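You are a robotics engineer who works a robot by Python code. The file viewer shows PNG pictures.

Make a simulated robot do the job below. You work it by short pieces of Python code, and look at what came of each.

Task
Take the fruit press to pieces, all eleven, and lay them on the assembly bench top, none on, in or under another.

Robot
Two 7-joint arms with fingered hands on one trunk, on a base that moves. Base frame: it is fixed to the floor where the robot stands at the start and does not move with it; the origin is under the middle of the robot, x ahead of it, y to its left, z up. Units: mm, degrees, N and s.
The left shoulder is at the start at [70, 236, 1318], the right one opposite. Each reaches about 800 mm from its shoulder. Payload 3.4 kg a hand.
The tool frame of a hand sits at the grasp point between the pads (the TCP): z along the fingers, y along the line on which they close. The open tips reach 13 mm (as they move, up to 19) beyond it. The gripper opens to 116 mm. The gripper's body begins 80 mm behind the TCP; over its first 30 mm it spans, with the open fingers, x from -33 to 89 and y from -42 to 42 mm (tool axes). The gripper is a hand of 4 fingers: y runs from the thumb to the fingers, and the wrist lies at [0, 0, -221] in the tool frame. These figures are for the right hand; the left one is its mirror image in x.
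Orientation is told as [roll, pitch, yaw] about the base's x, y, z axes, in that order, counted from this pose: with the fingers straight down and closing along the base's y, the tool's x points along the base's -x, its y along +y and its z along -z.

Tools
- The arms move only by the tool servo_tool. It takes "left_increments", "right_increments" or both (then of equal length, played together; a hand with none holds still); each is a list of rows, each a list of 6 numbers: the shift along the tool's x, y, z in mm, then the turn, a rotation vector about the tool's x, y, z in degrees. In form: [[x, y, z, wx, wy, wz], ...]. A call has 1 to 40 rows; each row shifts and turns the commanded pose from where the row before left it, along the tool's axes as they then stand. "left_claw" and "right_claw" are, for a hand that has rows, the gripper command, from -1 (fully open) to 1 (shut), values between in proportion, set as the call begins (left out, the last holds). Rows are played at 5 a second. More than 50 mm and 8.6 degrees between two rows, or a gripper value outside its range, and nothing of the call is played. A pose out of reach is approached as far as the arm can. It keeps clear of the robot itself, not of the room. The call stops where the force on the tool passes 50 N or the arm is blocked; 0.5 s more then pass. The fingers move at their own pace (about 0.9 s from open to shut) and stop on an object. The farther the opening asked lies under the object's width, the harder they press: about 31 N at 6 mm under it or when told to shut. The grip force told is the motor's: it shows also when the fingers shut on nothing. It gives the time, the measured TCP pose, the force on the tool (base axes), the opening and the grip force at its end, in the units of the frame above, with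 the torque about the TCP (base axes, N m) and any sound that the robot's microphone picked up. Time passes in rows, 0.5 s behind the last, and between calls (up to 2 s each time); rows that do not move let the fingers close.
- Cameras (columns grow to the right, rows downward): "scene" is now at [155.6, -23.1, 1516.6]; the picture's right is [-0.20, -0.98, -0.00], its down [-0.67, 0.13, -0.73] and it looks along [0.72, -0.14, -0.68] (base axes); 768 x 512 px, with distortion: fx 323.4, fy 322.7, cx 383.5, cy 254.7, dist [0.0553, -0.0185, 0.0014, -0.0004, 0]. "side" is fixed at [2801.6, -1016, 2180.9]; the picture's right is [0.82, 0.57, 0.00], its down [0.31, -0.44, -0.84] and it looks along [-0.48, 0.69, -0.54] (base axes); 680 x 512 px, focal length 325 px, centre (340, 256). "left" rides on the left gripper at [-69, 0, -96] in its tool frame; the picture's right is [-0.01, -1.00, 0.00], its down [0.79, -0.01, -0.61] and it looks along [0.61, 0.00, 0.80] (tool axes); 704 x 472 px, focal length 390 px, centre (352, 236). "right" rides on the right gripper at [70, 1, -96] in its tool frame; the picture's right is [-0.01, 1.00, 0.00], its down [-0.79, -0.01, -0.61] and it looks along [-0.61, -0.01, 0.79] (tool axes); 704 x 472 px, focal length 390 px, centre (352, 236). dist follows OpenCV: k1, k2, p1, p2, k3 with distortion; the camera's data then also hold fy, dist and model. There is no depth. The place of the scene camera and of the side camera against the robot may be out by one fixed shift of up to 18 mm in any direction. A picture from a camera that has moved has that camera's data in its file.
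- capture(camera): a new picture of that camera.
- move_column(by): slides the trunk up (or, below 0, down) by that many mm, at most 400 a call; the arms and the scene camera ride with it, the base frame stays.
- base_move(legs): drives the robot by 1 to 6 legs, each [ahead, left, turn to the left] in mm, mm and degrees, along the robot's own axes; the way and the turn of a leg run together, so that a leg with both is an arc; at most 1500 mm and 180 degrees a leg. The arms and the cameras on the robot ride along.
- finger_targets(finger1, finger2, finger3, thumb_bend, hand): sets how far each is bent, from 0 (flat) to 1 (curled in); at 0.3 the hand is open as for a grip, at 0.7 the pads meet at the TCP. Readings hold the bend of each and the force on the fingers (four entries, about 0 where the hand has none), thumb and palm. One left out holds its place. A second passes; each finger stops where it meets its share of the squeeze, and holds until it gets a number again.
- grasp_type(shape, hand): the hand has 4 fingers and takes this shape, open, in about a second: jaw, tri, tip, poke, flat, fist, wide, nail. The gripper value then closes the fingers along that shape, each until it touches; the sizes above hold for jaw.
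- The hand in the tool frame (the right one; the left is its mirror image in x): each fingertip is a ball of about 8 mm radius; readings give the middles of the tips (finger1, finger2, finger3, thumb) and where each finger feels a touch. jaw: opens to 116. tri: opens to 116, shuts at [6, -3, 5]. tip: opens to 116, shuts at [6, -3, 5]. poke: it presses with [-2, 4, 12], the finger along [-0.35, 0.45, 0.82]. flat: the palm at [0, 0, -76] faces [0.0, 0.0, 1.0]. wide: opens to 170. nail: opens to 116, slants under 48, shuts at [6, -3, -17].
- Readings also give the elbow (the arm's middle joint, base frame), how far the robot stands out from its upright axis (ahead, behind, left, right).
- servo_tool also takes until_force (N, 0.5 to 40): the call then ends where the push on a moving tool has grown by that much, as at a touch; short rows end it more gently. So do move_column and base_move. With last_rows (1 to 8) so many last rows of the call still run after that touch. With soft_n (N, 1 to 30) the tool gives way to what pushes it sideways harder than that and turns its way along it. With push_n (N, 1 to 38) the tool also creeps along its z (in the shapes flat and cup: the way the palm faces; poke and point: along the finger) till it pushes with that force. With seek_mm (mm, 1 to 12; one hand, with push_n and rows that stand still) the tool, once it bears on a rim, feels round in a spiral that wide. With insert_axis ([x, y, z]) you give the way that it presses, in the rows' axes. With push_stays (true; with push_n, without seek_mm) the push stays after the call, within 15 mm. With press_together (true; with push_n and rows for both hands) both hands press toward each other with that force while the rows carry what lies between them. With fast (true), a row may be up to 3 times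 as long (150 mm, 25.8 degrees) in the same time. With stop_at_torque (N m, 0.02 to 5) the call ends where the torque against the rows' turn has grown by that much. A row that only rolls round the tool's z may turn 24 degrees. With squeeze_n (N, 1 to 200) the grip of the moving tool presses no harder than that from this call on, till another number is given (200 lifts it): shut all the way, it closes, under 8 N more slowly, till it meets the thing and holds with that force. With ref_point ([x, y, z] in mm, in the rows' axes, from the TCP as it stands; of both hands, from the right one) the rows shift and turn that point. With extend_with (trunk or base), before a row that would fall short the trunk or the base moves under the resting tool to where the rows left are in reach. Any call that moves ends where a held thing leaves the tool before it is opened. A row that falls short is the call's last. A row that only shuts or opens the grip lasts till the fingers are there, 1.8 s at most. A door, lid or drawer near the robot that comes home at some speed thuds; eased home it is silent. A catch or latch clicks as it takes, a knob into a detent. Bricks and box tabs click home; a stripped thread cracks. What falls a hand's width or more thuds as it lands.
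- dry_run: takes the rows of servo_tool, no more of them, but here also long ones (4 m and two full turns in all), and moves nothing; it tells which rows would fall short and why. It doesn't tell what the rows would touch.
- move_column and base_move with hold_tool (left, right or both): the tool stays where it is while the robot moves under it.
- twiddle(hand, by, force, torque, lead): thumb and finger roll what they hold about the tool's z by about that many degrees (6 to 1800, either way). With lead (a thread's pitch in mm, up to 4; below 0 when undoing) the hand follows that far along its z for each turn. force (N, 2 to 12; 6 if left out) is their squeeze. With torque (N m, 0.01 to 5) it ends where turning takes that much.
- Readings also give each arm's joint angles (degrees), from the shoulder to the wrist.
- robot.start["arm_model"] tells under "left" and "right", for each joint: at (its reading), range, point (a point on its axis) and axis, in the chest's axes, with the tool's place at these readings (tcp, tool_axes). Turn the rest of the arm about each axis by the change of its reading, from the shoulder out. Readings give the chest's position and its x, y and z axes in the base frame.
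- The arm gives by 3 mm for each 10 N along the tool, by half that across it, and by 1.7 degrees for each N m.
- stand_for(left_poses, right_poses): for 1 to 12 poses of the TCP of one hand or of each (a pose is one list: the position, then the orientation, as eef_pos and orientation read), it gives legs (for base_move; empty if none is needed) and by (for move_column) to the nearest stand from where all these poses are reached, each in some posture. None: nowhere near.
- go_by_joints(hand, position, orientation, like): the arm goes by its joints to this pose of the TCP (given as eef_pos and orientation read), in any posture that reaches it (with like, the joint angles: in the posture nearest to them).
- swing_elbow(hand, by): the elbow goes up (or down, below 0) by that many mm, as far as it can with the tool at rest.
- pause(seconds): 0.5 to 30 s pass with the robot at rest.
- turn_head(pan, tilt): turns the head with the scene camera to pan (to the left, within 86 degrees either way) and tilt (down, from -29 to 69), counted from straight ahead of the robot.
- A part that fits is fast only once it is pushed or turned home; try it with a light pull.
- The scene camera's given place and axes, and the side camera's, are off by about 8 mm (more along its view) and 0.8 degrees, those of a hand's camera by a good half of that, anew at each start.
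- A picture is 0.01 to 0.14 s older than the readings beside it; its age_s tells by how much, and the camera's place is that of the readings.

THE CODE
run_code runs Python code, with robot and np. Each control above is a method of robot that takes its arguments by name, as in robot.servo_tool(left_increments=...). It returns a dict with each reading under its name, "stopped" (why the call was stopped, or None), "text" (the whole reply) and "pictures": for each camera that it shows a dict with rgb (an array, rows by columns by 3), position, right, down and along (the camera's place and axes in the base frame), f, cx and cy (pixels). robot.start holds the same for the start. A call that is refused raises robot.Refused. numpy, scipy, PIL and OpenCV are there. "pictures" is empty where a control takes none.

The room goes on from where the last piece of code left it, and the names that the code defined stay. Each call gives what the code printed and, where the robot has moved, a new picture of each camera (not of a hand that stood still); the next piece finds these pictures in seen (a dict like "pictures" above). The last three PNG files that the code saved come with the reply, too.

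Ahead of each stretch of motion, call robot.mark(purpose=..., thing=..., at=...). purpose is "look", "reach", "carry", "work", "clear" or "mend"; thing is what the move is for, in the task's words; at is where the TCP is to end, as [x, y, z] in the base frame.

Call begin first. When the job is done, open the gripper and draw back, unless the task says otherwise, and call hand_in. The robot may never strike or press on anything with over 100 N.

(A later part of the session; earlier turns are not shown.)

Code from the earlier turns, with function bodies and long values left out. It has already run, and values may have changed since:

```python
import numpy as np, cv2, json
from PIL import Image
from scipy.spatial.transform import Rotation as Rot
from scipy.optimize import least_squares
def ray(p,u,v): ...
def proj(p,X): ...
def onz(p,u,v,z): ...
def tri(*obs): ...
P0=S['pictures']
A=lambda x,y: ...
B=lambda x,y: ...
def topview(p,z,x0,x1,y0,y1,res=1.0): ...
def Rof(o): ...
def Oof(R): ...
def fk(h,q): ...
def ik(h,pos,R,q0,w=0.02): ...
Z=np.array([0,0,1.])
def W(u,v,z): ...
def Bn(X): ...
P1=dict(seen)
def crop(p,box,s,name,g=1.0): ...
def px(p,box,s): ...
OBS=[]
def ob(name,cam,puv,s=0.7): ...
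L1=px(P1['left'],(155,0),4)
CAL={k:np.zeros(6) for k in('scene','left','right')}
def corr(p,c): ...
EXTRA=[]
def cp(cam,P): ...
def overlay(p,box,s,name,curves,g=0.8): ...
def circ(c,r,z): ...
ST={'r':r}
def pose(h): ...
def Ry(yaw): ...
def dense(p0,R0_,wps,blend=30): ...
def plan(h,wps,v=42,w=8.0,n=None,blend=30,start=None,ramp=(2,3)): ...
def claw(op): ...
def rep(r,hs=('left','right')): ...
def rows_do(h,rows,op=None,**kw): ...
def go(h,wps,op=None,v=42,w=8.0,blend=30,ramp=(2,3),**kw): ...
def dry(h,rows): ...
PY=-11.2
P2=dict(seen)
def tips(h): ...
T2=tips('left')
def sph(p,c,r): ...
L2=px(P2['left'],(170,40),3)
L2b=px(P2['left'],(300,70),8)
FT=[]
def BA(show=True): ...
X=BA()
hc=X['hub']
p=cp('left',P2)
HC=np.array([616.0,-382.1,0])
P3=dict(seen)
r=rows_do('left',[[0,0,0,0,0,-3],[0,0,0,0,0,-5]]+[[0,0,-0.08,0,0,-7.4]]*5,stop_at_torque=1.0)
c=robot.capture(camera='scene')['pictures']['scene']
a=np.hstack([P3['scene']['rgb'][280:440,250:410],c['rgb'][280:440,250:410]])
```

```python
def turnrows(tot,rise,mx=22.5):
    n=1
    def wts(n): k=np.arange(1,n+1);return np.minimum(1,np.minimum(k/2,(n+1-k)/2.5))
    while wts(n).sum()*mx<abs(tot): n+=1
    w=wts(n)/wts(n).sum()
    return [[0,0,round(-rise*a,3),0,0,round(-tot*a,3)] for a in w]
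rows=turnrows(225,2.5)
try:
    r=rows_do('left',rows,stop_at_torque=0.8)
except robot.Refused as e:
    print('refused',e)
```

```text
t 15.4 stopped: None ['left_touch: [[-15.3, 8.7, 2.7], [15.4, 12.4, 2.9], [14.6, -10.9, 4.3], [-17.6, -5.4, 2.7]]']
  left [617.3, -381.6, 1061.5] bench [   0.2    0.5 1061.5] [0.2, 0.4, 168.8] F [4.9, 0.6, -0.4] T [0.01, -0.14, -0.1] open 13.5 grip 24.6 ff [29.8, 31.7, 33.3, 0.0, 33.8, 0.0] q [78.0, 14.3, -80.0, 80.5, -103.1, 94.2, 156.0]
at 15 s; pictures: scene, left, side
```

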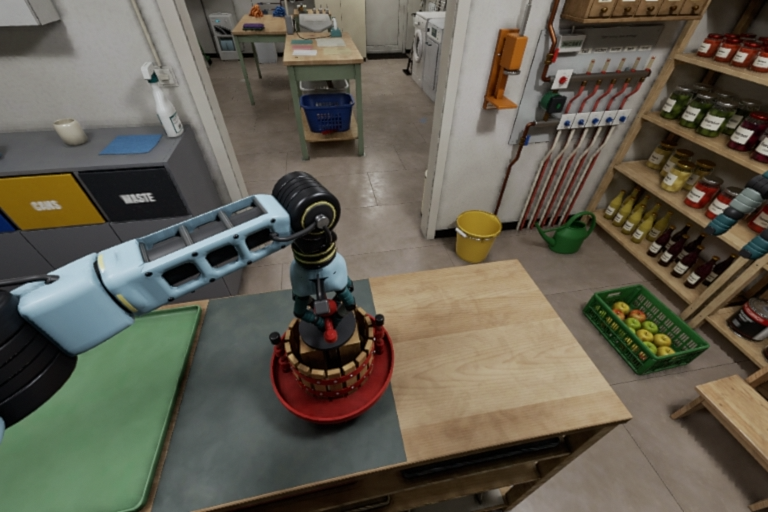

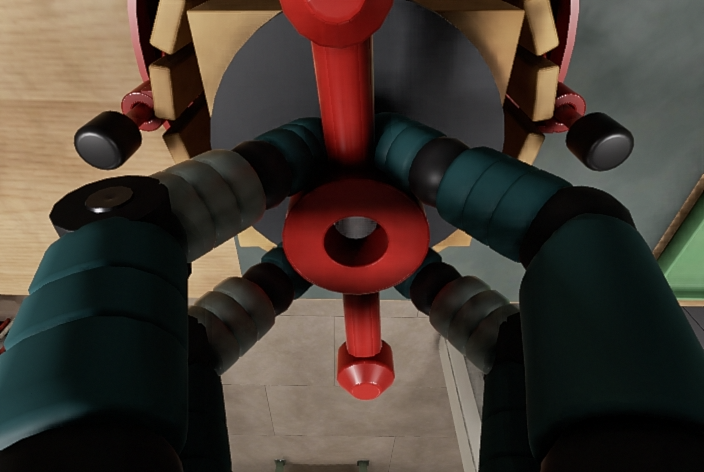

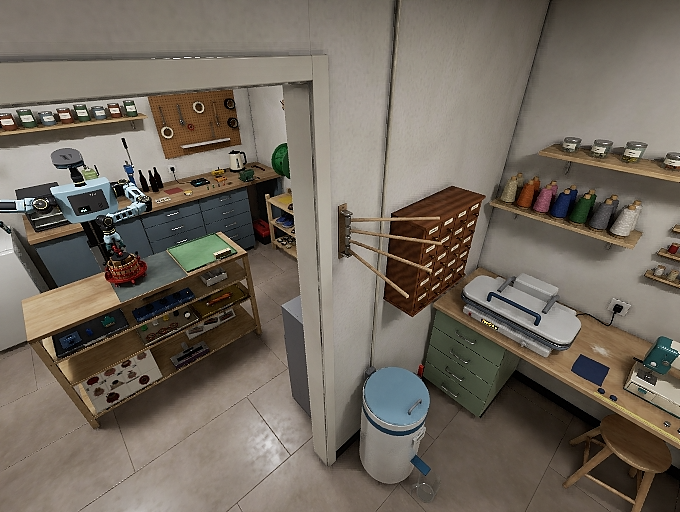

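```python
P4=dict(seen)
def two(pa,pb,box,s,name,g=0.7):
    a=np.hstack([p['rgb'][box[1]:box[3],box[0]:box[2]] for p in(pa,pb)]).astype(float)
    im=Image.fromarray((255*(a/255)**g).astype(np.uint8));im.resize((int(im.width*s),int(im.height*s)),Image.LANCZOS).save(name)
two(P3['left'],P4['left'],(270,160,440,310),4,'a.png')
```

```text
at 15 s; pictures: a.png
```

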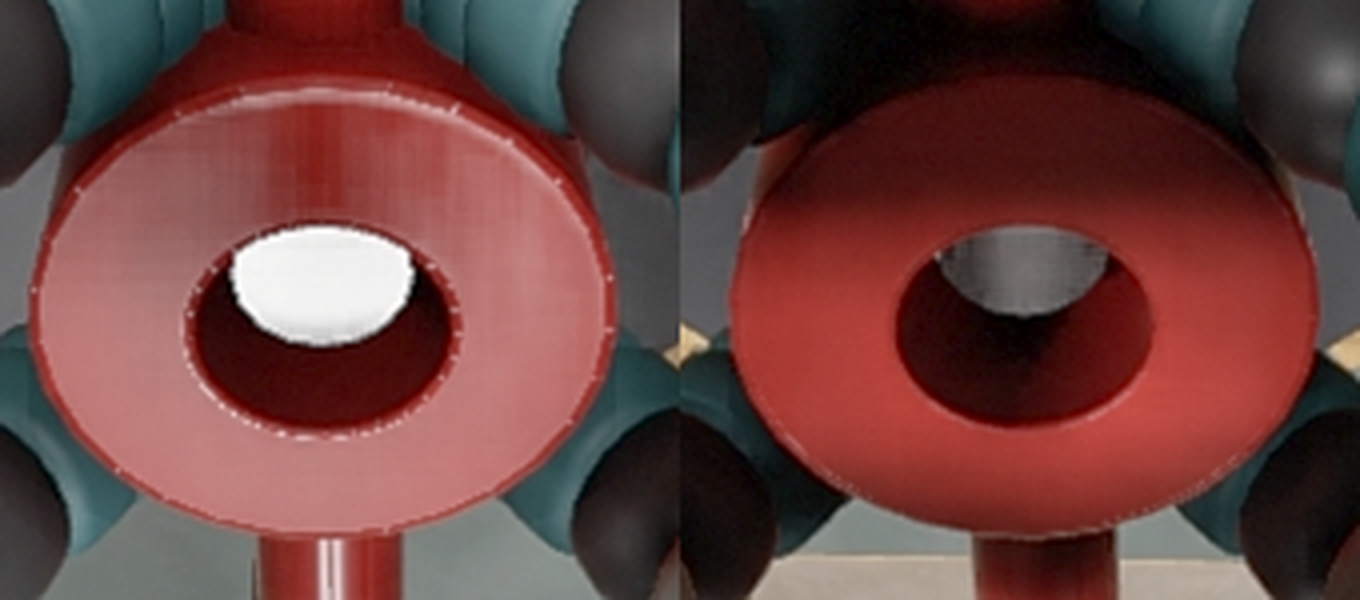

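```python
r=rows_do('left',[[0,0,-1,0,0,-4],[0,0,-1.2,0,0,-4],[0,0,-1,0,0,-2],[0]*6,[0]*6])
print(r['left_mean force'],r['left_fingertips']);print([l for l in r['text'].split('\n') if 'allow' in l])
```

```text
t 17.1 stopped: None ['left_touch: [[-15.5, 9.2, 3.5], [15.4, 12.1, 3.3], [15.4, -11.1, 3.6], [-16.6, -5.5, 2.7]]']
  left [617.4, -381.7, 1061.9] bench [   0.3    0.4 1061.9] [-0.2, 0.3, 178.5] F [0.9, -0.4, -9.6] T [0.0, -0.09, -0.07] open 13.0 grip 24.6 ff [30.7, 31.2, 32.3, 0.0, 35.8, 0.0] q [77.8, 13.9, -79.6, 79.9, -103.4, 94.9, 165.4]
[0.18, 0.1, -8.2] [[-18.9, 11.3, 2.9], [19.2, 14.2, 3.0], [18.5, -13.6, 4.5], [-20.4, -8.4, 2.0]]
["left joints allow a turn about the tool's z of: [330.0, -20.0]"]
at 17 s; pictures: scene, left, side
```

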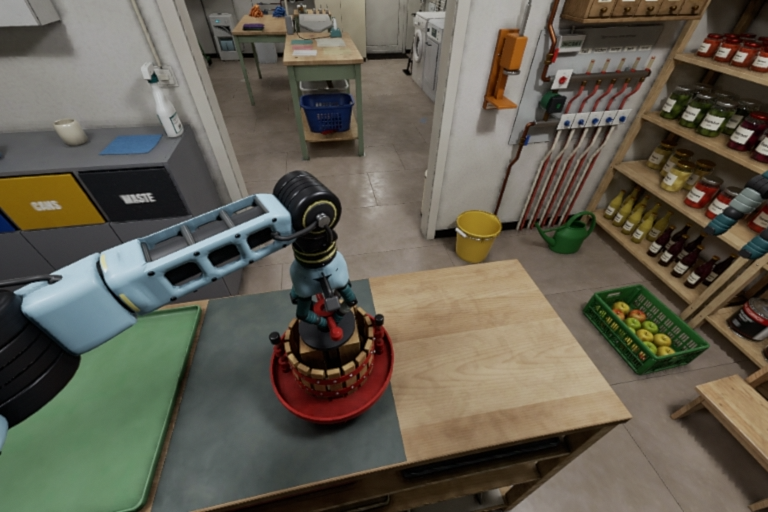

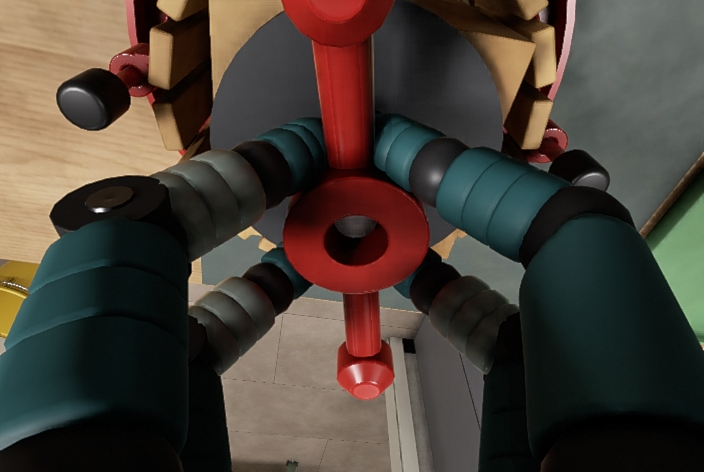

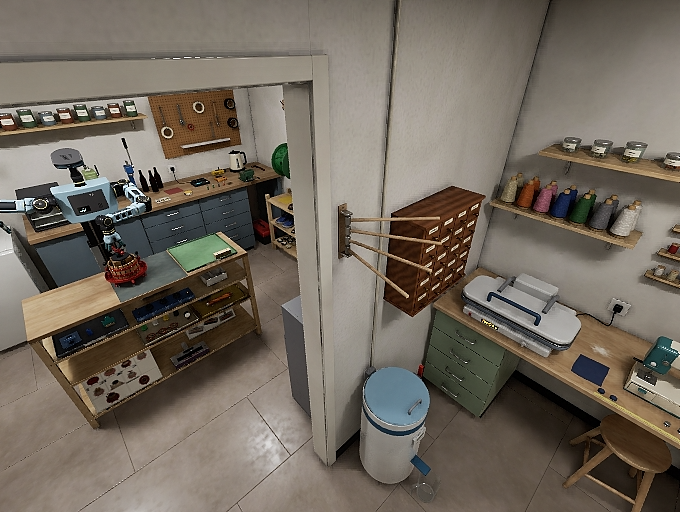

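```python
def regrip(back=327,down=2.0,op=68):
    dz=[0,0,-10,-16,-12]+[0]*11+[4,12,12,7,3+down]
    rz=[0,0,0,4,14]+[23.5]*11+[22,16,8,3,0]
    rz=np.array(rz)*back/sum(rz)
    rows=[[0,0,float(a),0,0,round(float(b),3)] for a,b in zip(dz,rz)]
    # keep low only when nearly round
    return rows
rows=regrip()
zz=np.cumsum([x[2] for x in rows]);aa=np.cumsum([x[5] for x in rows]);print(np.c_[zz,aa].T)
dz=[0,0,-10,-16,-12]+[0]*13+[4,12,13,8,3]
rz=[0,0,0,4,14]+[23.3]*12+[17,9,3.4,0,0,0]
rows=[[0,0,float(a),0,0,float(b)] for a,b in zip(dz,rz)]
print(np.c_[np.cumsum(dz),np.cumsum(rz)].T)
REGRIP=rows
robot.mark(purpose='work',thing='handle nut of the fruit press',at=[616,-382,1063])
r=rows_do('left',rows,op=68)
```

```text
[[  0.    0.  -10.  -26.  -38.  -38.  -38.  -38.  -38.  -38.  -38.  -38.  -38.  -38.  -38.  -38.  -34.  -22.  -10.   -3.    2. ]
 [  0.    0.    0.    4.   18.1  41.7  65.3  88.9 112.5 136.1 159.7 183.3 206.9 230.6 254.2 277.8 299.9 315.9 324.  327.  327. ]]
[[  0.    0.  -10.  -26.  -38.  -38.  -38.  -38.  -38.  -38.  -38.  -38.  -38.  -38.  -38.  -38.  -38.  -38.  -34.  -22.   -9.   -1.    2. ]
 [  0.    0.    0.    4.   18.   41.3  64.6  87.9 111.2 134.5 157.8 181.1 204.4 227.7 251.  274.3 297.6 314.6 323.6 327.  327.  327.  327. ]]
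Traceback (most recent call last):
  File "code19", line 17, in <module>
    r=rows_do('left',rows,op=68)
  File "code9", line 47, in rows_do
    return rep(robot.servo_tool(**a,**kw),(h,))
               ~~~~~~~~~~~~~~~~^^^^^^^^^^
Refused: row 5 steps farther than a row can; nothing moved
at 17 s; pictures: scene, side
```

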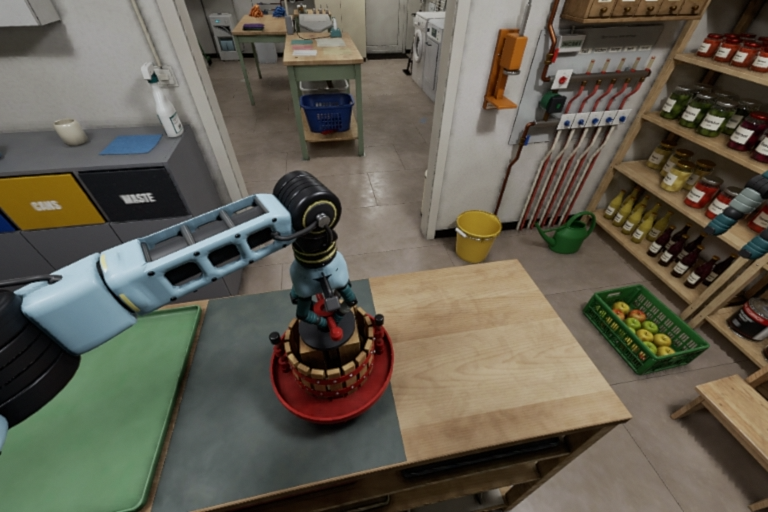

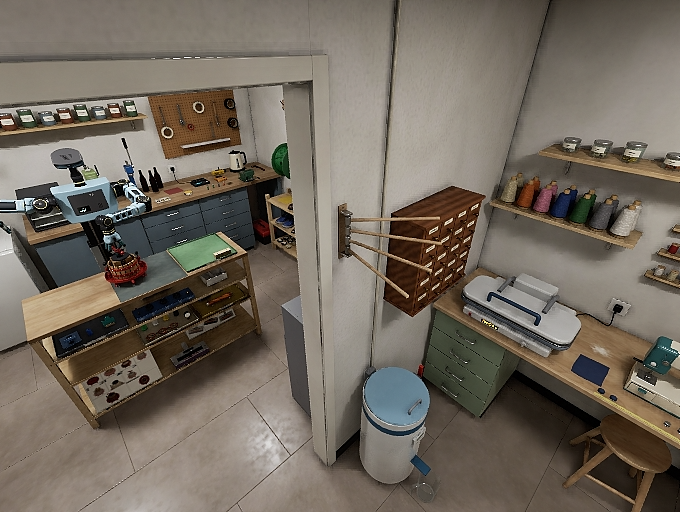

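```python
dz=[0,0,-10,-16,-12]+[0]*14+[7,13,12,6,2]
rz=[0,0,0,4,8.4]+[16]+[22.7]*12+[15]+[8.2,3,0,0,0]
print(sum(rz),sum(dz))
REGRIP=[[0,0,float(a),0,0,float(b)] for a,b in zip(dz,rz)]
r=rows_do('left',REGRIP,op=68)
```

```text
327.0 2
t 24.4 stopped: None []
  left [615.3, -383.2, 1065.3] bench [  -1.4   -1.5 1065.3] [0.2, -0.1, -148.2] F [0.3, 0.5, 0.6] T [0.04, -0.01, -0.03] open 68.3 grip 0.0 ff [0.0, 0.0, 0.1, 0.0, 0.1, 0.0] q [84.5, 14.3, -88.1, 79.5, -95.4, 89.2, -160.5]
at 24 s; pictures: scene, left, side
```

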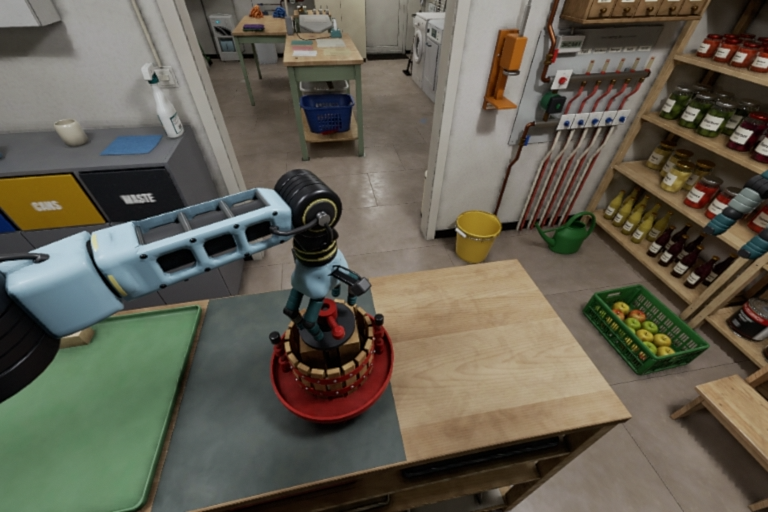

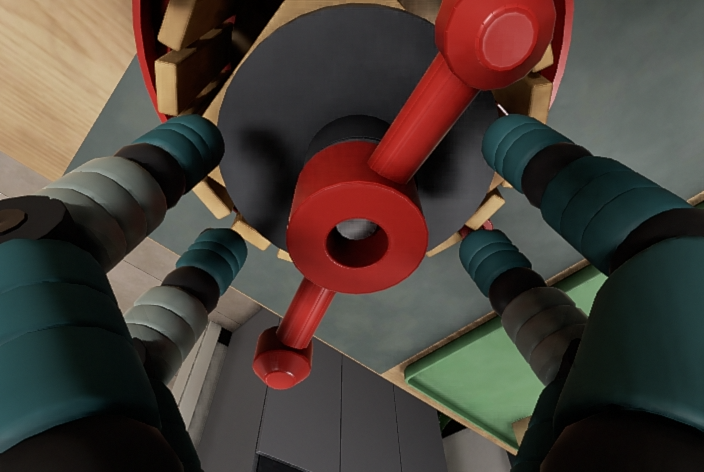

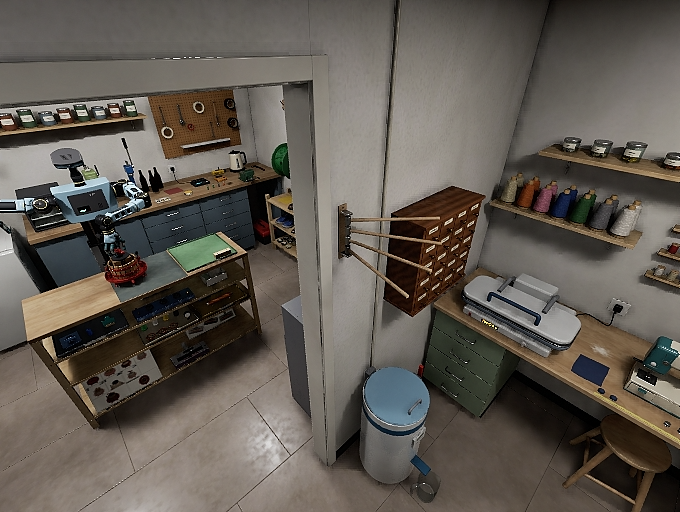

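```python
r=rows_do('left',[[0]*6],op=0)
print(r['left_fingertips'])
```

```text
t 26.8 stopped: None ['left_touch: [[-14.1, 6.0, 4.7], [18.4, 11.8, 2.4], [13.9, -14.1, 4.3], [-19.9, -16.5, -0.3]]']
  left [615.2, -383.6, 1065.1] bench [  -1.4   -2.  1065.1] [0.2, -0.1, -148.3] F [1.1, -0.7, -0.2] T [0.01, -0.05, -0.07] open 21.1 grip 19.6 ff [6.7, 5.6, 7.1, 0.1, 4.9, 0.0] q [84.4, 14.3, -88.1, 79.5, -95.5, 89.2, -160.5]
[[-19.9, 10.0, 3.1], [19.0, 17.6, 3.7], [19.2, -18.0, 5.1], [-18.4, -21.3, 4.7]]
at 27 s; pictures: scene, left, side
```

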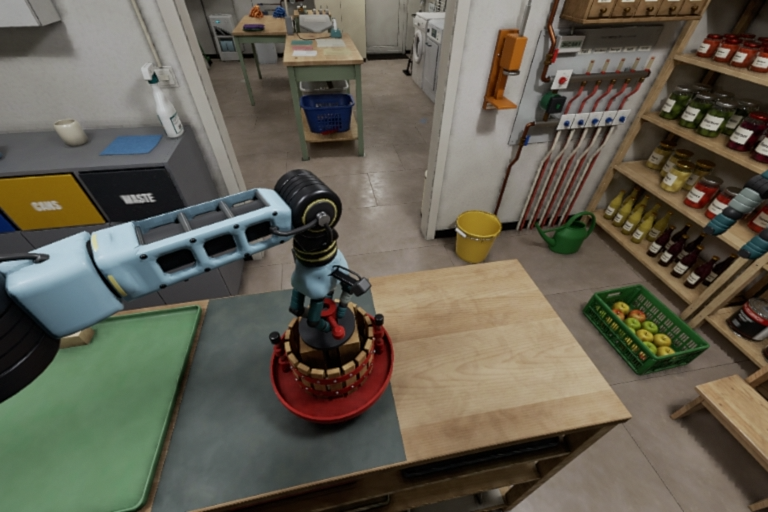

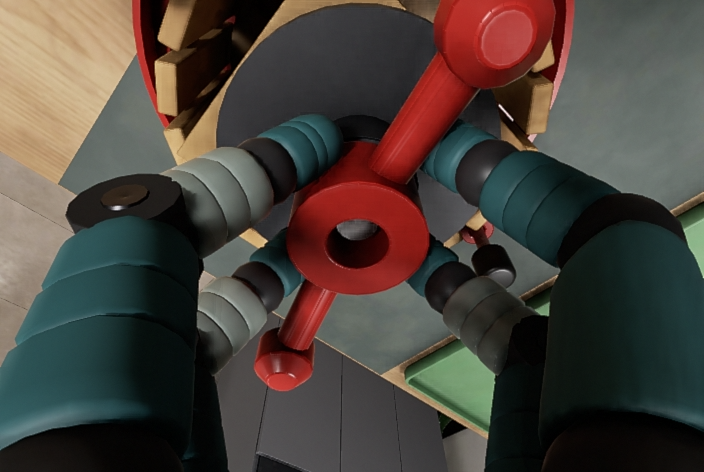

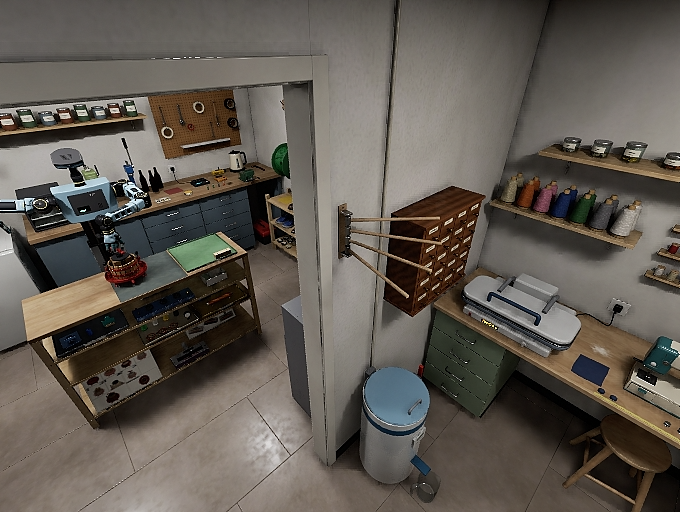

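```python
rows=turnrows(330,3.7)
rows[-1][2]-=1.0
rows+=[[0,0,-1.2,0,0,0],[0]*6,[0]*6]
r=rows_do('left',rows,stop_at_torque=0.8)
print(r.get('left_mean force'),r['left_fingertips']);print([l for l in r['text'].split('\n') if 'allow' in l])
```

```text
t 30.8 stopped: None ['left_touch: [[-14.3, 4.3, 6.6], [16.7, 12.1, 4.1], [16.4, -12.5, 3.8], [-19.4, -12.5, -0.2]]']
  left [614.9, -382.1, 1067.4] bench [  -2.    -0.6 1067.4] [0.5, 0.2, -178.0] F [-5.1, 3.1, -8.3] T [-0.18, -0.12, -0.06] open 18.7 grip 24.6 ff [40.9, 34.6, 24.8, 0.0, 19.5, 0.1] q [73.1, 13.1, -73.1, 80.4, -108.8, 98.9, 168.0]
[-5.36, 3.51, -6.76] [[-18.9, 3.8, 1.9], [18.6, 15.0, 4.1], [18.6, -16.3, 3.5], [-18.7, -16.4, 4.0]]
["left joints allow a turn about the tool's z of: [340.0, -10.0]"]
at 31 s; pictures: scene, left, side
```

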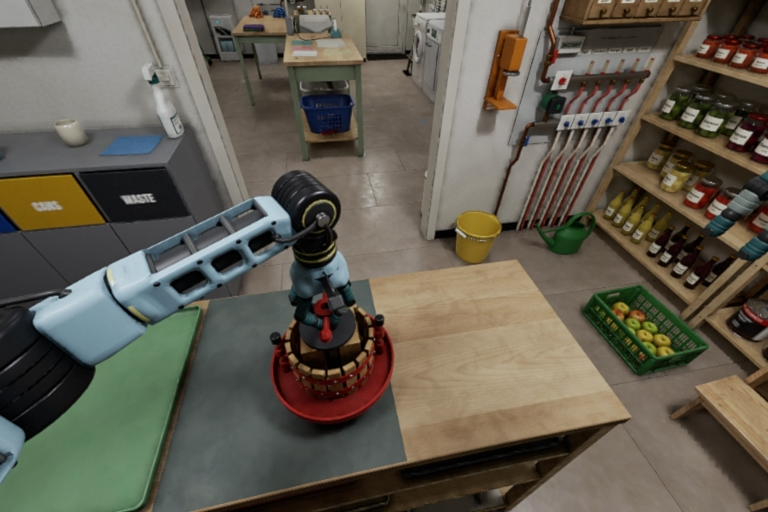

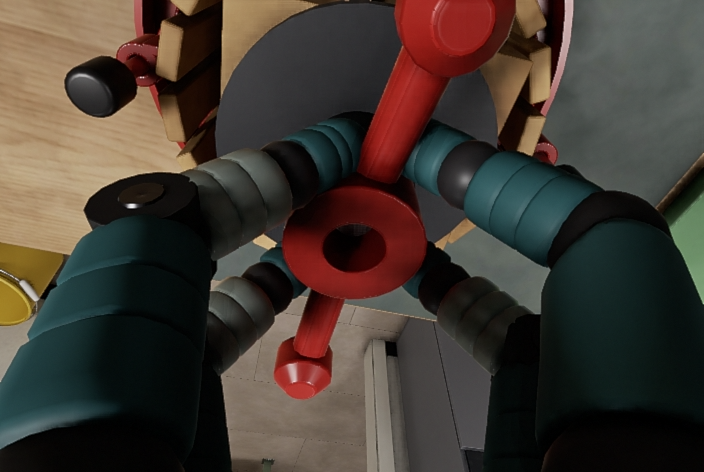

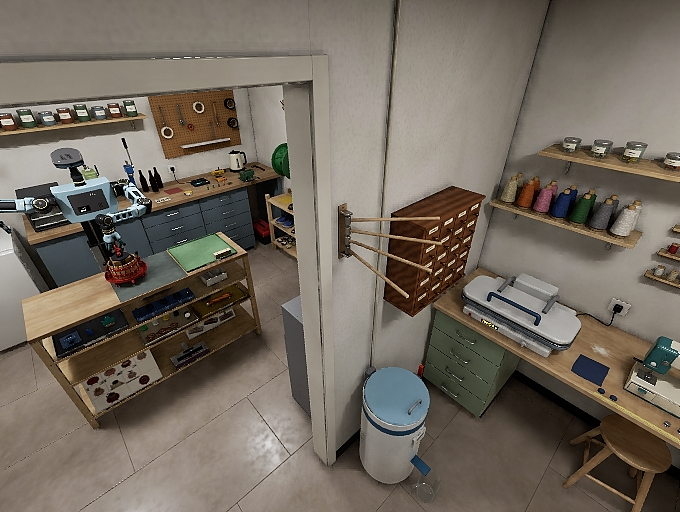

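```python
p=cp('left',seen);zk=1081.5+7
a=onz(p,463,17,zk);b=onz(p,301,383,zk);d=b-a
print(a,b,np.linalg.norm(d),np.degrees(np.arctan2(d[1],d[0])),(a+b)/2)
def regrip(back,down=2.0,shift=(0,0)):
    dz=[0,0,-10,-16,-12];rz=[0,0,0,4,8.4]
    mid=back-12.4-11.2-31;n=int(np.ceil(mid/23.5))
    rz+=[16]+[mid/n]*n+[15]+[8.2,3,0,0,0];dz+=[0]*(n+2)+[7,13,11,5,2+down]
    return [[0,0,float(a),0,0,round(float(b),3)] for a,b in zip(dz,rz)]
dry('left',regrip(338))
```

```text
[ 560.5 -365.9 1088.5] [ 663.6 -395.1 1088.5] 107.13551464274782 -15.812999835920325 [ 612.  -380.5 1088.5]
every row is in reach
left fingertips at the last pose, as now bent (base frame): [[600.0, -394.0, 1068.0], [639.0, -389.0, 1066.0], [627.0, -360.0, 1066.0], [592.0, -376.0, 1067.0]]
at 31 s; pictures: scene, side
```

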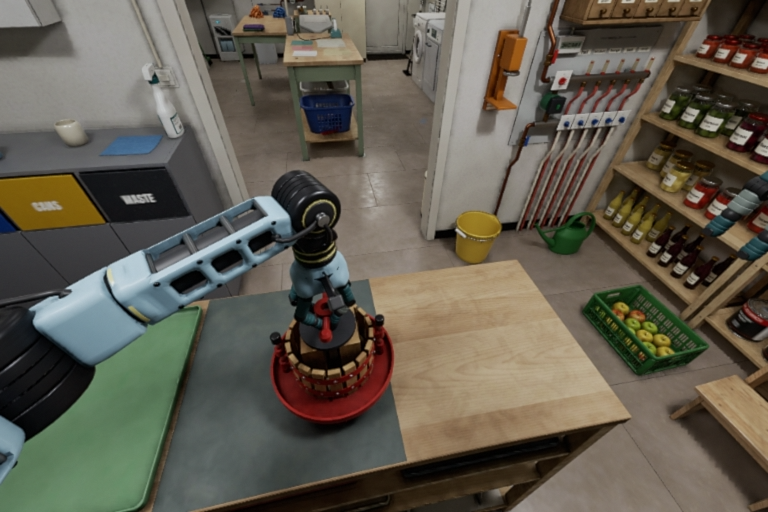

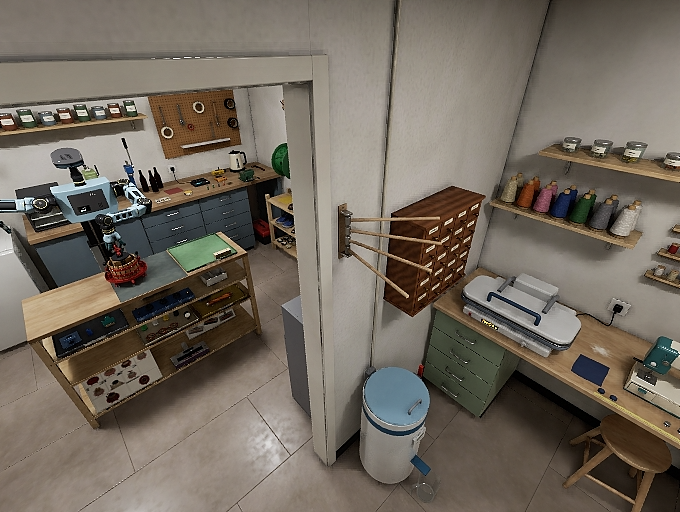

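```python
r=rows_do('left',regrip(339,2.5),op=68)
```

```text
t 38.0 stopped: None []
  left [617.2, -382.5, 1068.9] bench [   0.3   -0.4 1068.9] [0.3, -0.1, -157.2] F [0.3, 0.5, 0.4] T [0.0, -0.03, -0.01] open 67.4 grip 0.0 ff [0.0, 0.1, 0.0, 0.1, 0.1, 0.0] q [83.8, 14.3, -86.7, 79.1, -96.3, 90.3, -169.9]
at 38 s; pictures: scene, left, side
```

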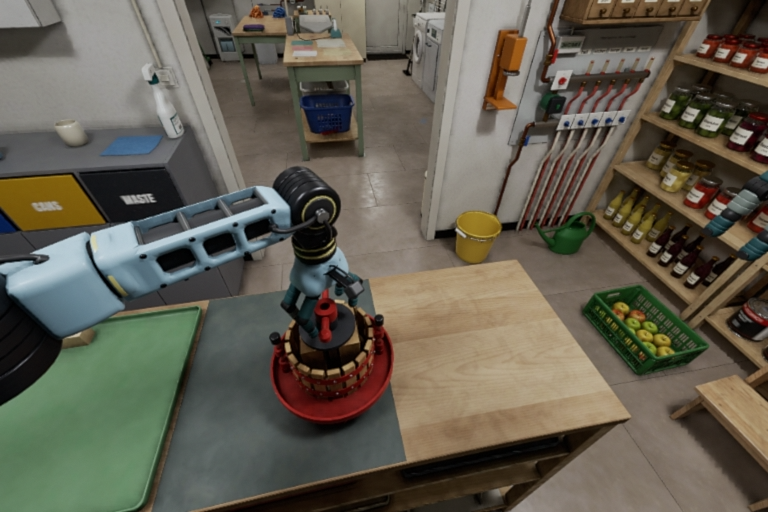

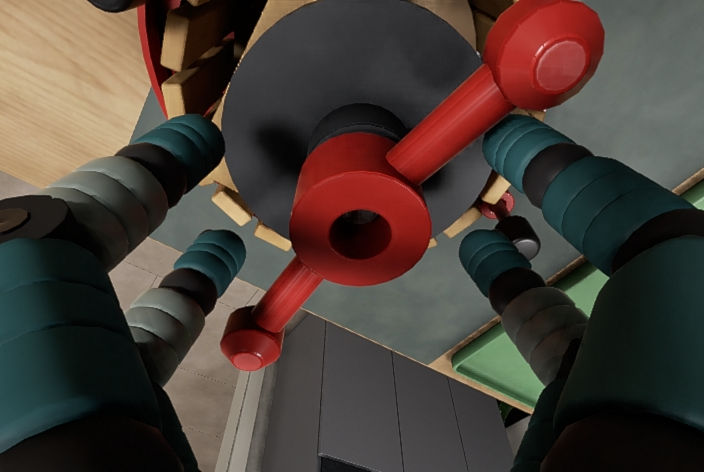

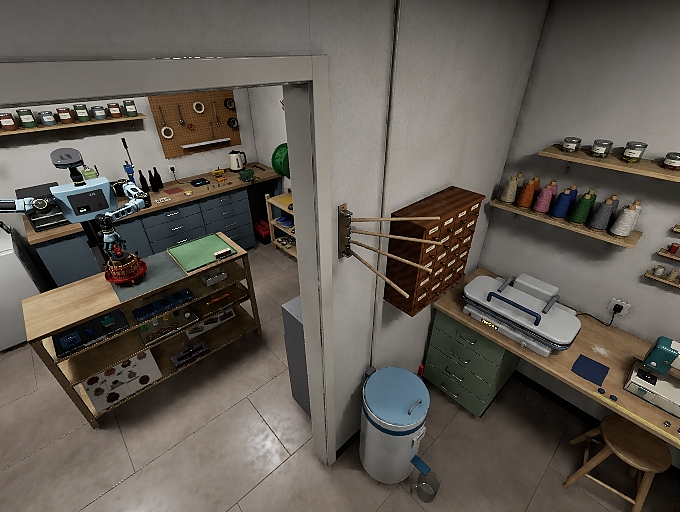

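```python
r=rows_do('left',[[0,0,1,0,0,0],[0]*6,[0]*6,[0]*6],op=0)
print(r['left_fingertips'])
rows=turnrows(339,3.9)
rows[-1][2]-=1.0
rows+=[[0,0,-1.2,0,0,0],[0]*6,[0]*6]
r=rows_do('left',rows,stop_at_torque=0.8)
print(r.get('left_mean force'),r['left_fingertips']);print([l for l in r['text'].split('\n') if 'allow' in l])
```

```text
t 39.4 stopped: None ['left_touch: [-, [22.1, 22.7, -0.1], -, [-22.5, -26.7, -2.4]]']
  left [617.3, -383.4, 1068.7] bench [   0.6   -1.3 1068.7] [0.3, -0.1, -157.2] F [0.6, 0.1, -0.1] T [-0.02, -0.01, -0.05] open 41.4 grip 0.0 ff [0.0, 0.7, 0.0, 0.1, 0.5, 0.1] q [83.7, 14.4, -86.8, 79.3, -96.4, 90.1, -169.8]
[[-19.0, 27.4, 5.6], [18.4, 27.5, 4.1], [19.7, -25.8, 3.9], [-19.1, -31.0, 4.9]]
t 43.6 stopped: None ['left_touch: [[-14.7, 5.6, 6.0], [20.0, 12.6, -1.5], [14.7, -11.5, 3.1], [-20.7, -17.4, -1.0]]']
  left [617.1, -384.2, 1070.2] bench [   0.6   -2.1 1070.2] [0.2, 0.1, -178.2] F [-1.6, -1.1, -13.9] T [-0.12, 0.0, -0.05] open 26.1 grip 24.6 ff [27.6, 15.0, 24.7, 0.0, 16.5, 0.0] q [68.3, 10.8, -66.1, 79.7, -115.3, 103.7, 165.7]
[-1.01, -1.32, -12.77] [[-19.3, 10.0, 4.9], [19.4, 16.1, 2.5], [18.6, -14.8, 2.4], [-18.9, -21.6, 1.4]]
["left joints allow a turn about the tool's z of: [340.0, -10.0]"]
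at 44 s; pictures: scene, left, side
```

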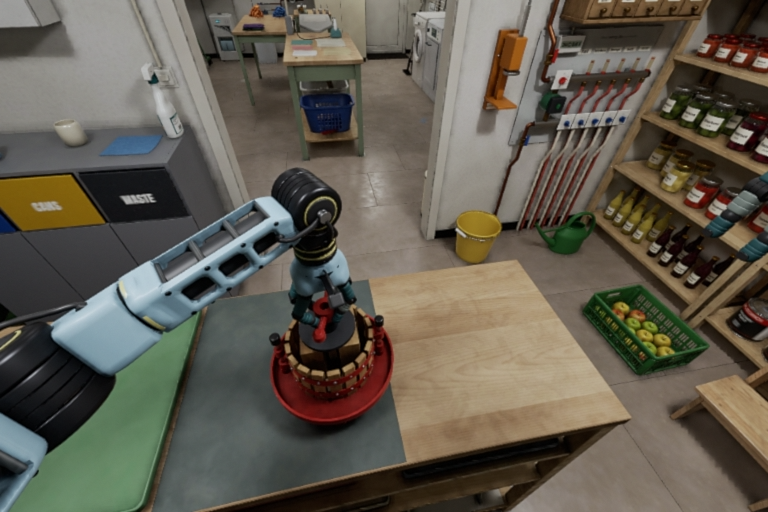

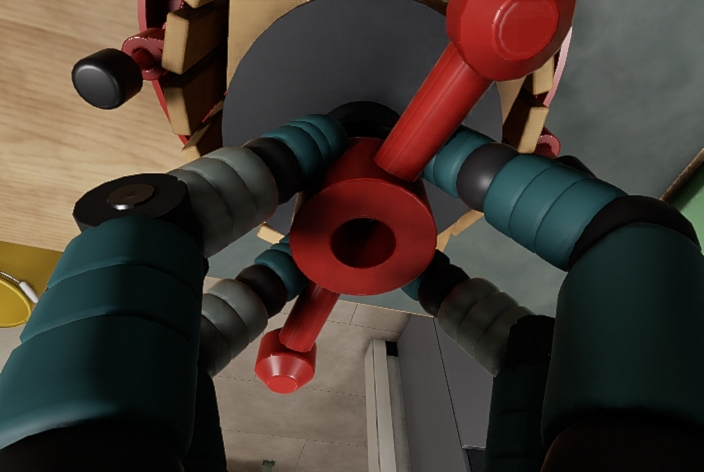

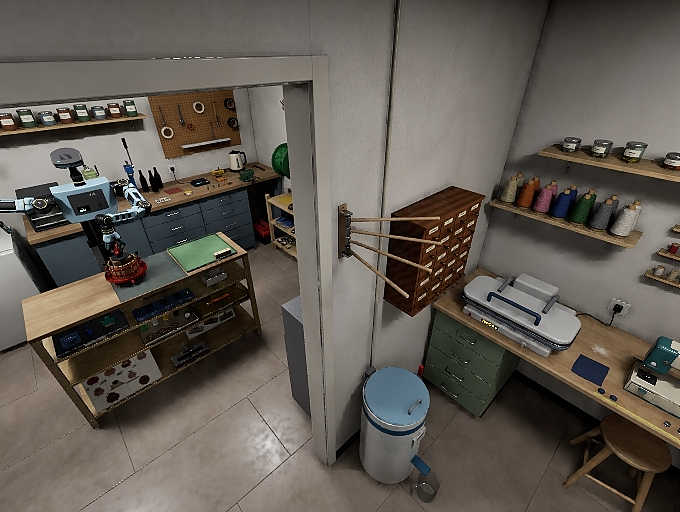

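```python
P5=dict(seen)
p=cp('left',P5)
print(ST['r']['left_elbow'])
def hubfit(p,pts,r=18.9):
    def f(x): return [np.linalg.norm(onz(p,u,v,x[2])[:2]-x[:2])-r for u,v in pts]
    return least_squares(f,[616,-382,1075]).x
print('now',hubfit(p,[(290,236),(436,236),(363,296),(363,179)]))
print('P3',hubfit(cp('left',P3),[(277.3,234),(423.5,234),(351,293.5),(351,178.5)]))
print('P4',hubfit(cp('left',P4),[(282.3,234),(429.5,234),(356,294.3),(356,177.5)]))
zk=1085;a=onz(p,525,28,zk);b=onz(p,283,382,zk);d=b-a
print(a,b,np.linalg.norm(d),np.degrees(np.arctan2(d[1],d[0])),(a+b)/2)
crop(P5['left'],(270,80,460,310),4,'a.png',0.5)
crop(P5['scene'],(280,270,380,370),9,'b.png',0.6)
```

```text
[506.3, -99.7, 1230.1]
now [ 617.8 -381.1 1081.3]
P3 [ 615.1 -381.5 1070.3]
P4 [ 616.1 -380.3 1074.7]
[ 566.2 -356.2 1085. ] [ 675.5 -405.1 1085. ] 119.71122820304538 -24.111149825097836 [ 620.9 -380.6 1085. ]
at 44 s; pictures: a.png, b.png
```

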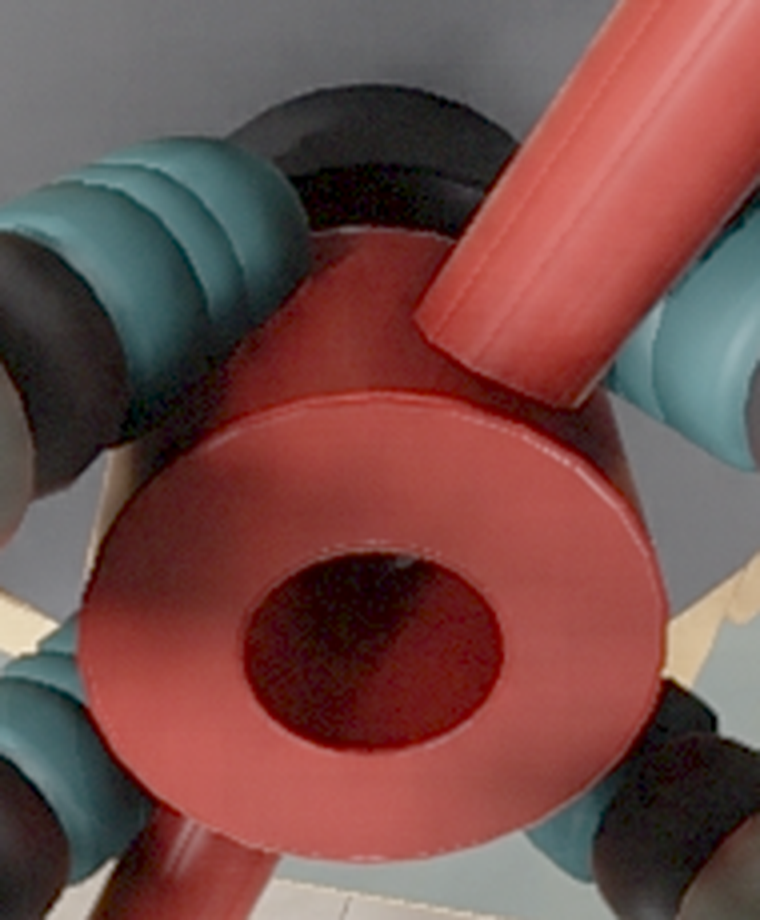

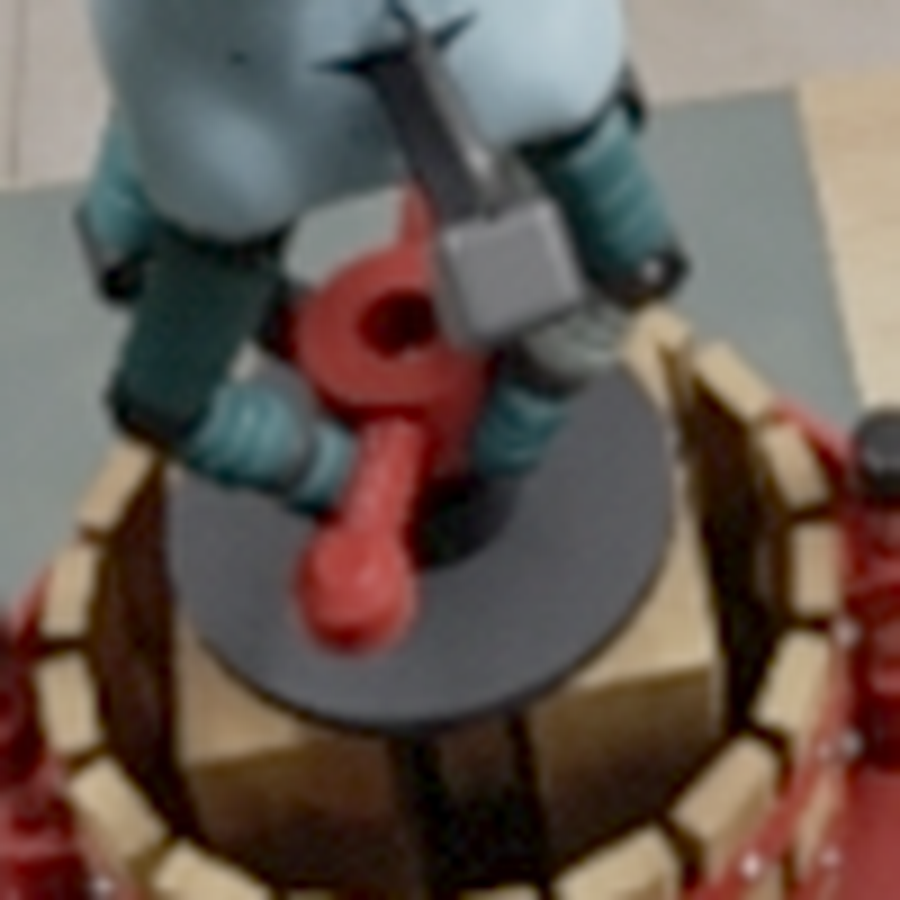

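```python
rows=regrip(206,3.0)
r=rows_do('left',rows,op=60)
p,R=pose('left')
```

```text
t 50.0 stopped: None []
  left [614.5, -381.6, 1070.1] bench [  -2.5   -0.2 1070.1] [0.0, -0.3, -24.5] F [0.1, -1.0, 0.2] T [0.0, 0.03, -0.03] open 58.9 grip 0.1 ff [0.0, 0.0, 0.0, 0.0, 0.1, 0.1] q [81.4, 14.4, -83.4, 79.9, -99.2, 92.6, -37.1]
at 50 s; pictures: scene, left, side
```

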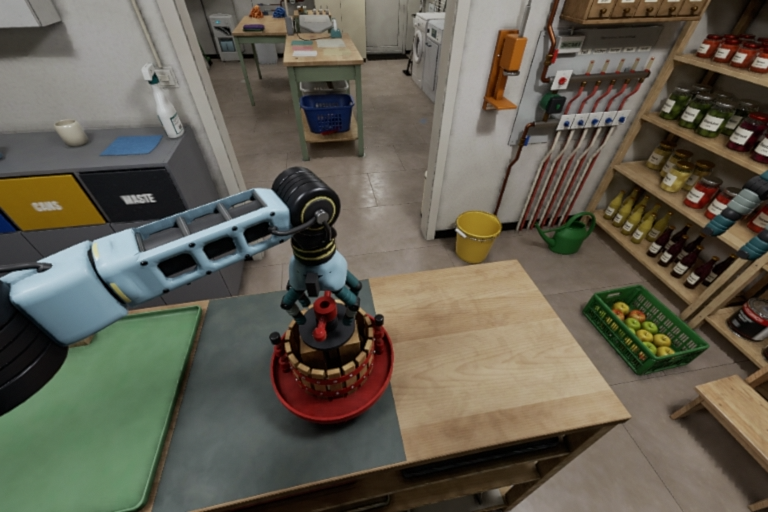

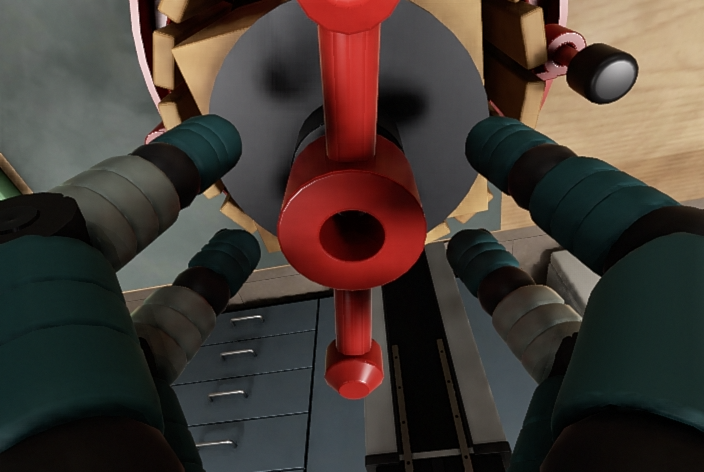

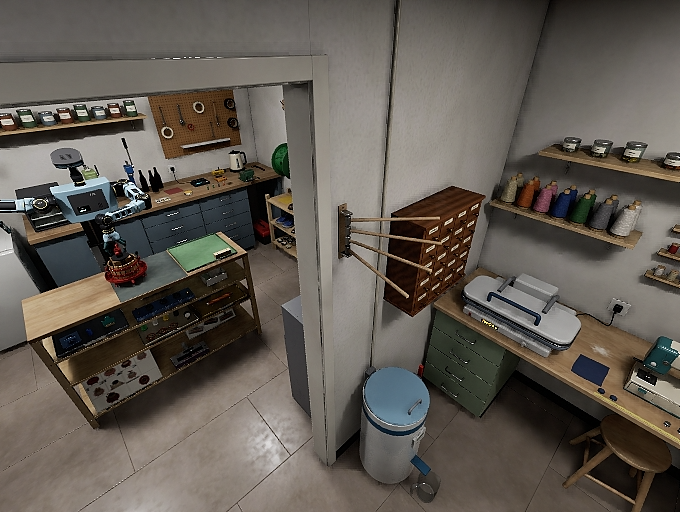

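```python
r=rows_do('left',[[0]*6],op=0)
rows=turnrows(206,2.3)
rows[-1][2]-=1.0
rows+=[[0,0,-1.5,0,0,0],[0]*6,[0]*6]
r=rows_do('left',rows,stop_at_torque=0.8)
print(r.get('left_mean force'),r['left_fingertips']);print([l for l in r['text'].split('\n') if 'allow' in l])
```

```text
t 52.2 stopped: None ['left_touch: [-, -, [12.0, -9.5, 4.7], -]']
  left [616.0, -382.1, 1070.0] bench [  -1.    -0.3 1070. ] [0.0, -0.3, -24.5] F [-1.4, -1.8, 1.3] T [0.02, 0.01, 0.03] open 21.1 grip 0.1 ff [0.3, 0.3, 1.6, 0.1, 0.0, 0.0] q [81.3, 14.4, -83.4, 79.9, -99.2, 92.6, -37.0]
t 55.3 stopped: None ['left_touch: [[-15.9, 12.9, 3.0], [18.1, 6.9, -2.6], [15.1, -3.8, 2.2], [-16.5, -12.0, 1.9]]']
  left [619.8, -382.0, 1068.7] bench [   2.7    0.6 1068.7] [-0.3, -0.3, -178.2] F [6.9, 1.4, -3.8] T [0.13, 0.07, -0.07] open 18.2 grip 24.8 ff [25.1, 19.7, 39.1, 0.0, 22.9, 0.0] q [71.5, 11.8, -70.5, 79.1, -111.3, 101.2, 166.6]
[7.57, 0.8, -4.29] [[-19.3, 17.3, 2.9], [19.2, 10.4, 3.3], [18.5, -4.3, 3.0], [-19.8, -14.3, 1.5]]
["left joints allow a turn about the tool's z of: [340.0, -10.0]"]
at 55 s; pictures: scene, left, side
```

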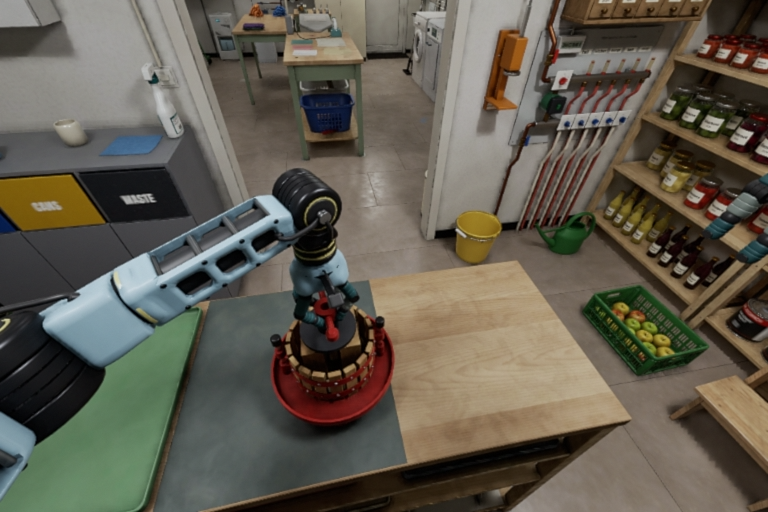

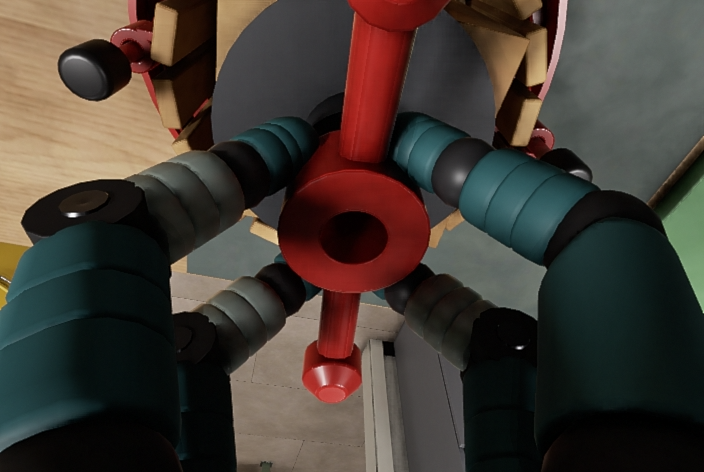

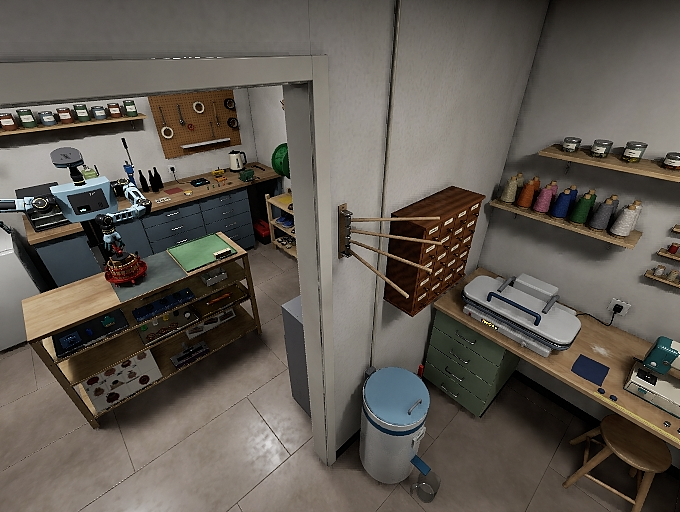

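```python
P6=dict(seen)
print(r['text'])
p=cp('left',P6)
print('now',hubfit(p,[(278,230),(430,230),(354,293),(354,168)]))
two(P5['scene'],P6['scene'],(260,280,400,435),5,'a.png')
crop(P6['left'],(250,60,460,310),4,'b.png',0.5)
for P in (P1,P3,P4,P5,P6): print(P['scene']['position'],np.round(P['scene']['along'],4).tolist())
```

```text
time_s: 55.3
left_eef_pos: [619.8, -382.0, 1068.7]
left_orientation: [-0.3, -0.3, -178.2]
left_wrist_force: [6.9, 1.4, -3.8]
left_mean force: [7.57, 0.8, -4.29]
left_wrist_torque: [0.13, 0.07, -0.07]
left_opening: 18.2
left_grip_force: 24.8
left_shape: jaw
left_bend: [0.64, 0.69, 0.72, 0.63]
left_finger forces: [25.1, 19.7, 39.1, 0.0, 22.9, 0.0]
left_fingertips: [[-19.3, 17.3, 2.9], [19.2, 10.4, 3.3], [18.5, -4.3, 3.0], [-19.8, -14.3, 1.5]]
left_touch: [[-15.9, 12.9, 3.0], [18.1, 6.9, -2.6], [15.1, -3.8, 2.2], [-16.5, -12.0, 1.9]]
left_joint angles: [71.5, 11.8, -70.5, 79.1, -111.3, 101.2, 166.6]
left_elbow: [508.9, -97.7, 1245.8]
right_eef_pos: [349.7, -824.3, 1308.7]
right_orientation: [0.0, 0.2, -12.6]
right_wrist_force: [0.1, 0.2, 0.5]
right_mean force: [-0.11, 0.12, 0.29]
right_wrist_torque: [0.0, 0.0, 0.01]
right_opening: 116.1
right_grip_force: 0.1
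right_shape: jaw
right_bend: [0.3, 0.3, 0.3, 0.3]
right_finger forces: [0.1, 0.1, 0.0, 0.0, 0.0, 0.0]
right_fingertips: [[18.2, 66.1, 5.1], [-19.1, 66.2, 5.1], [-18.6, -65.9, 5.3], [18.9, -66.1, 5.2]]
right_joint angles: [34.7, 104.4, -6.2, 101.9, 109.3, -115.2, -79.0]
right_elbow: [69.9, -789.9, 1390.6]
left joints allow a turn about the tool's z of: [340.0, -10.0]
trunk travel left (down, up): [-829.0, 111.0]
robot x, y, heading: [125.7, -284.6, -12.4]
stands out: [551.0, 263.0, 336.0, 565.0]
chest position: [133.1, -287.8, 1323.5]
chest axes: [[0.9758, -0.2187, -0.0054], [0.2187, 0.9758, 0.0007], [0.0051, -0.0019, 1.0]]
head pan, tilt: [-11.3, 42.6]
now [ 617.2 -380.8 1085.6]
[ 274.3 -343.7 1516.4] [0.6709, -0.2962, -0.6799]
[ 275.2 -341.5 1516.4] [0.6705, -0.2971, -0.6798]
[ 276.5 -340.9 1516.4] [0.67, -0.2973, -0.6803]
[ 276.3 -342.1 1519.5] [0.6701, -0.2967, -0.6804]
[ 278.7 -340.6 1521.9] [0.669, -0.2972, -0.6813]
at 55 s; pictures: a.png, b.png
```

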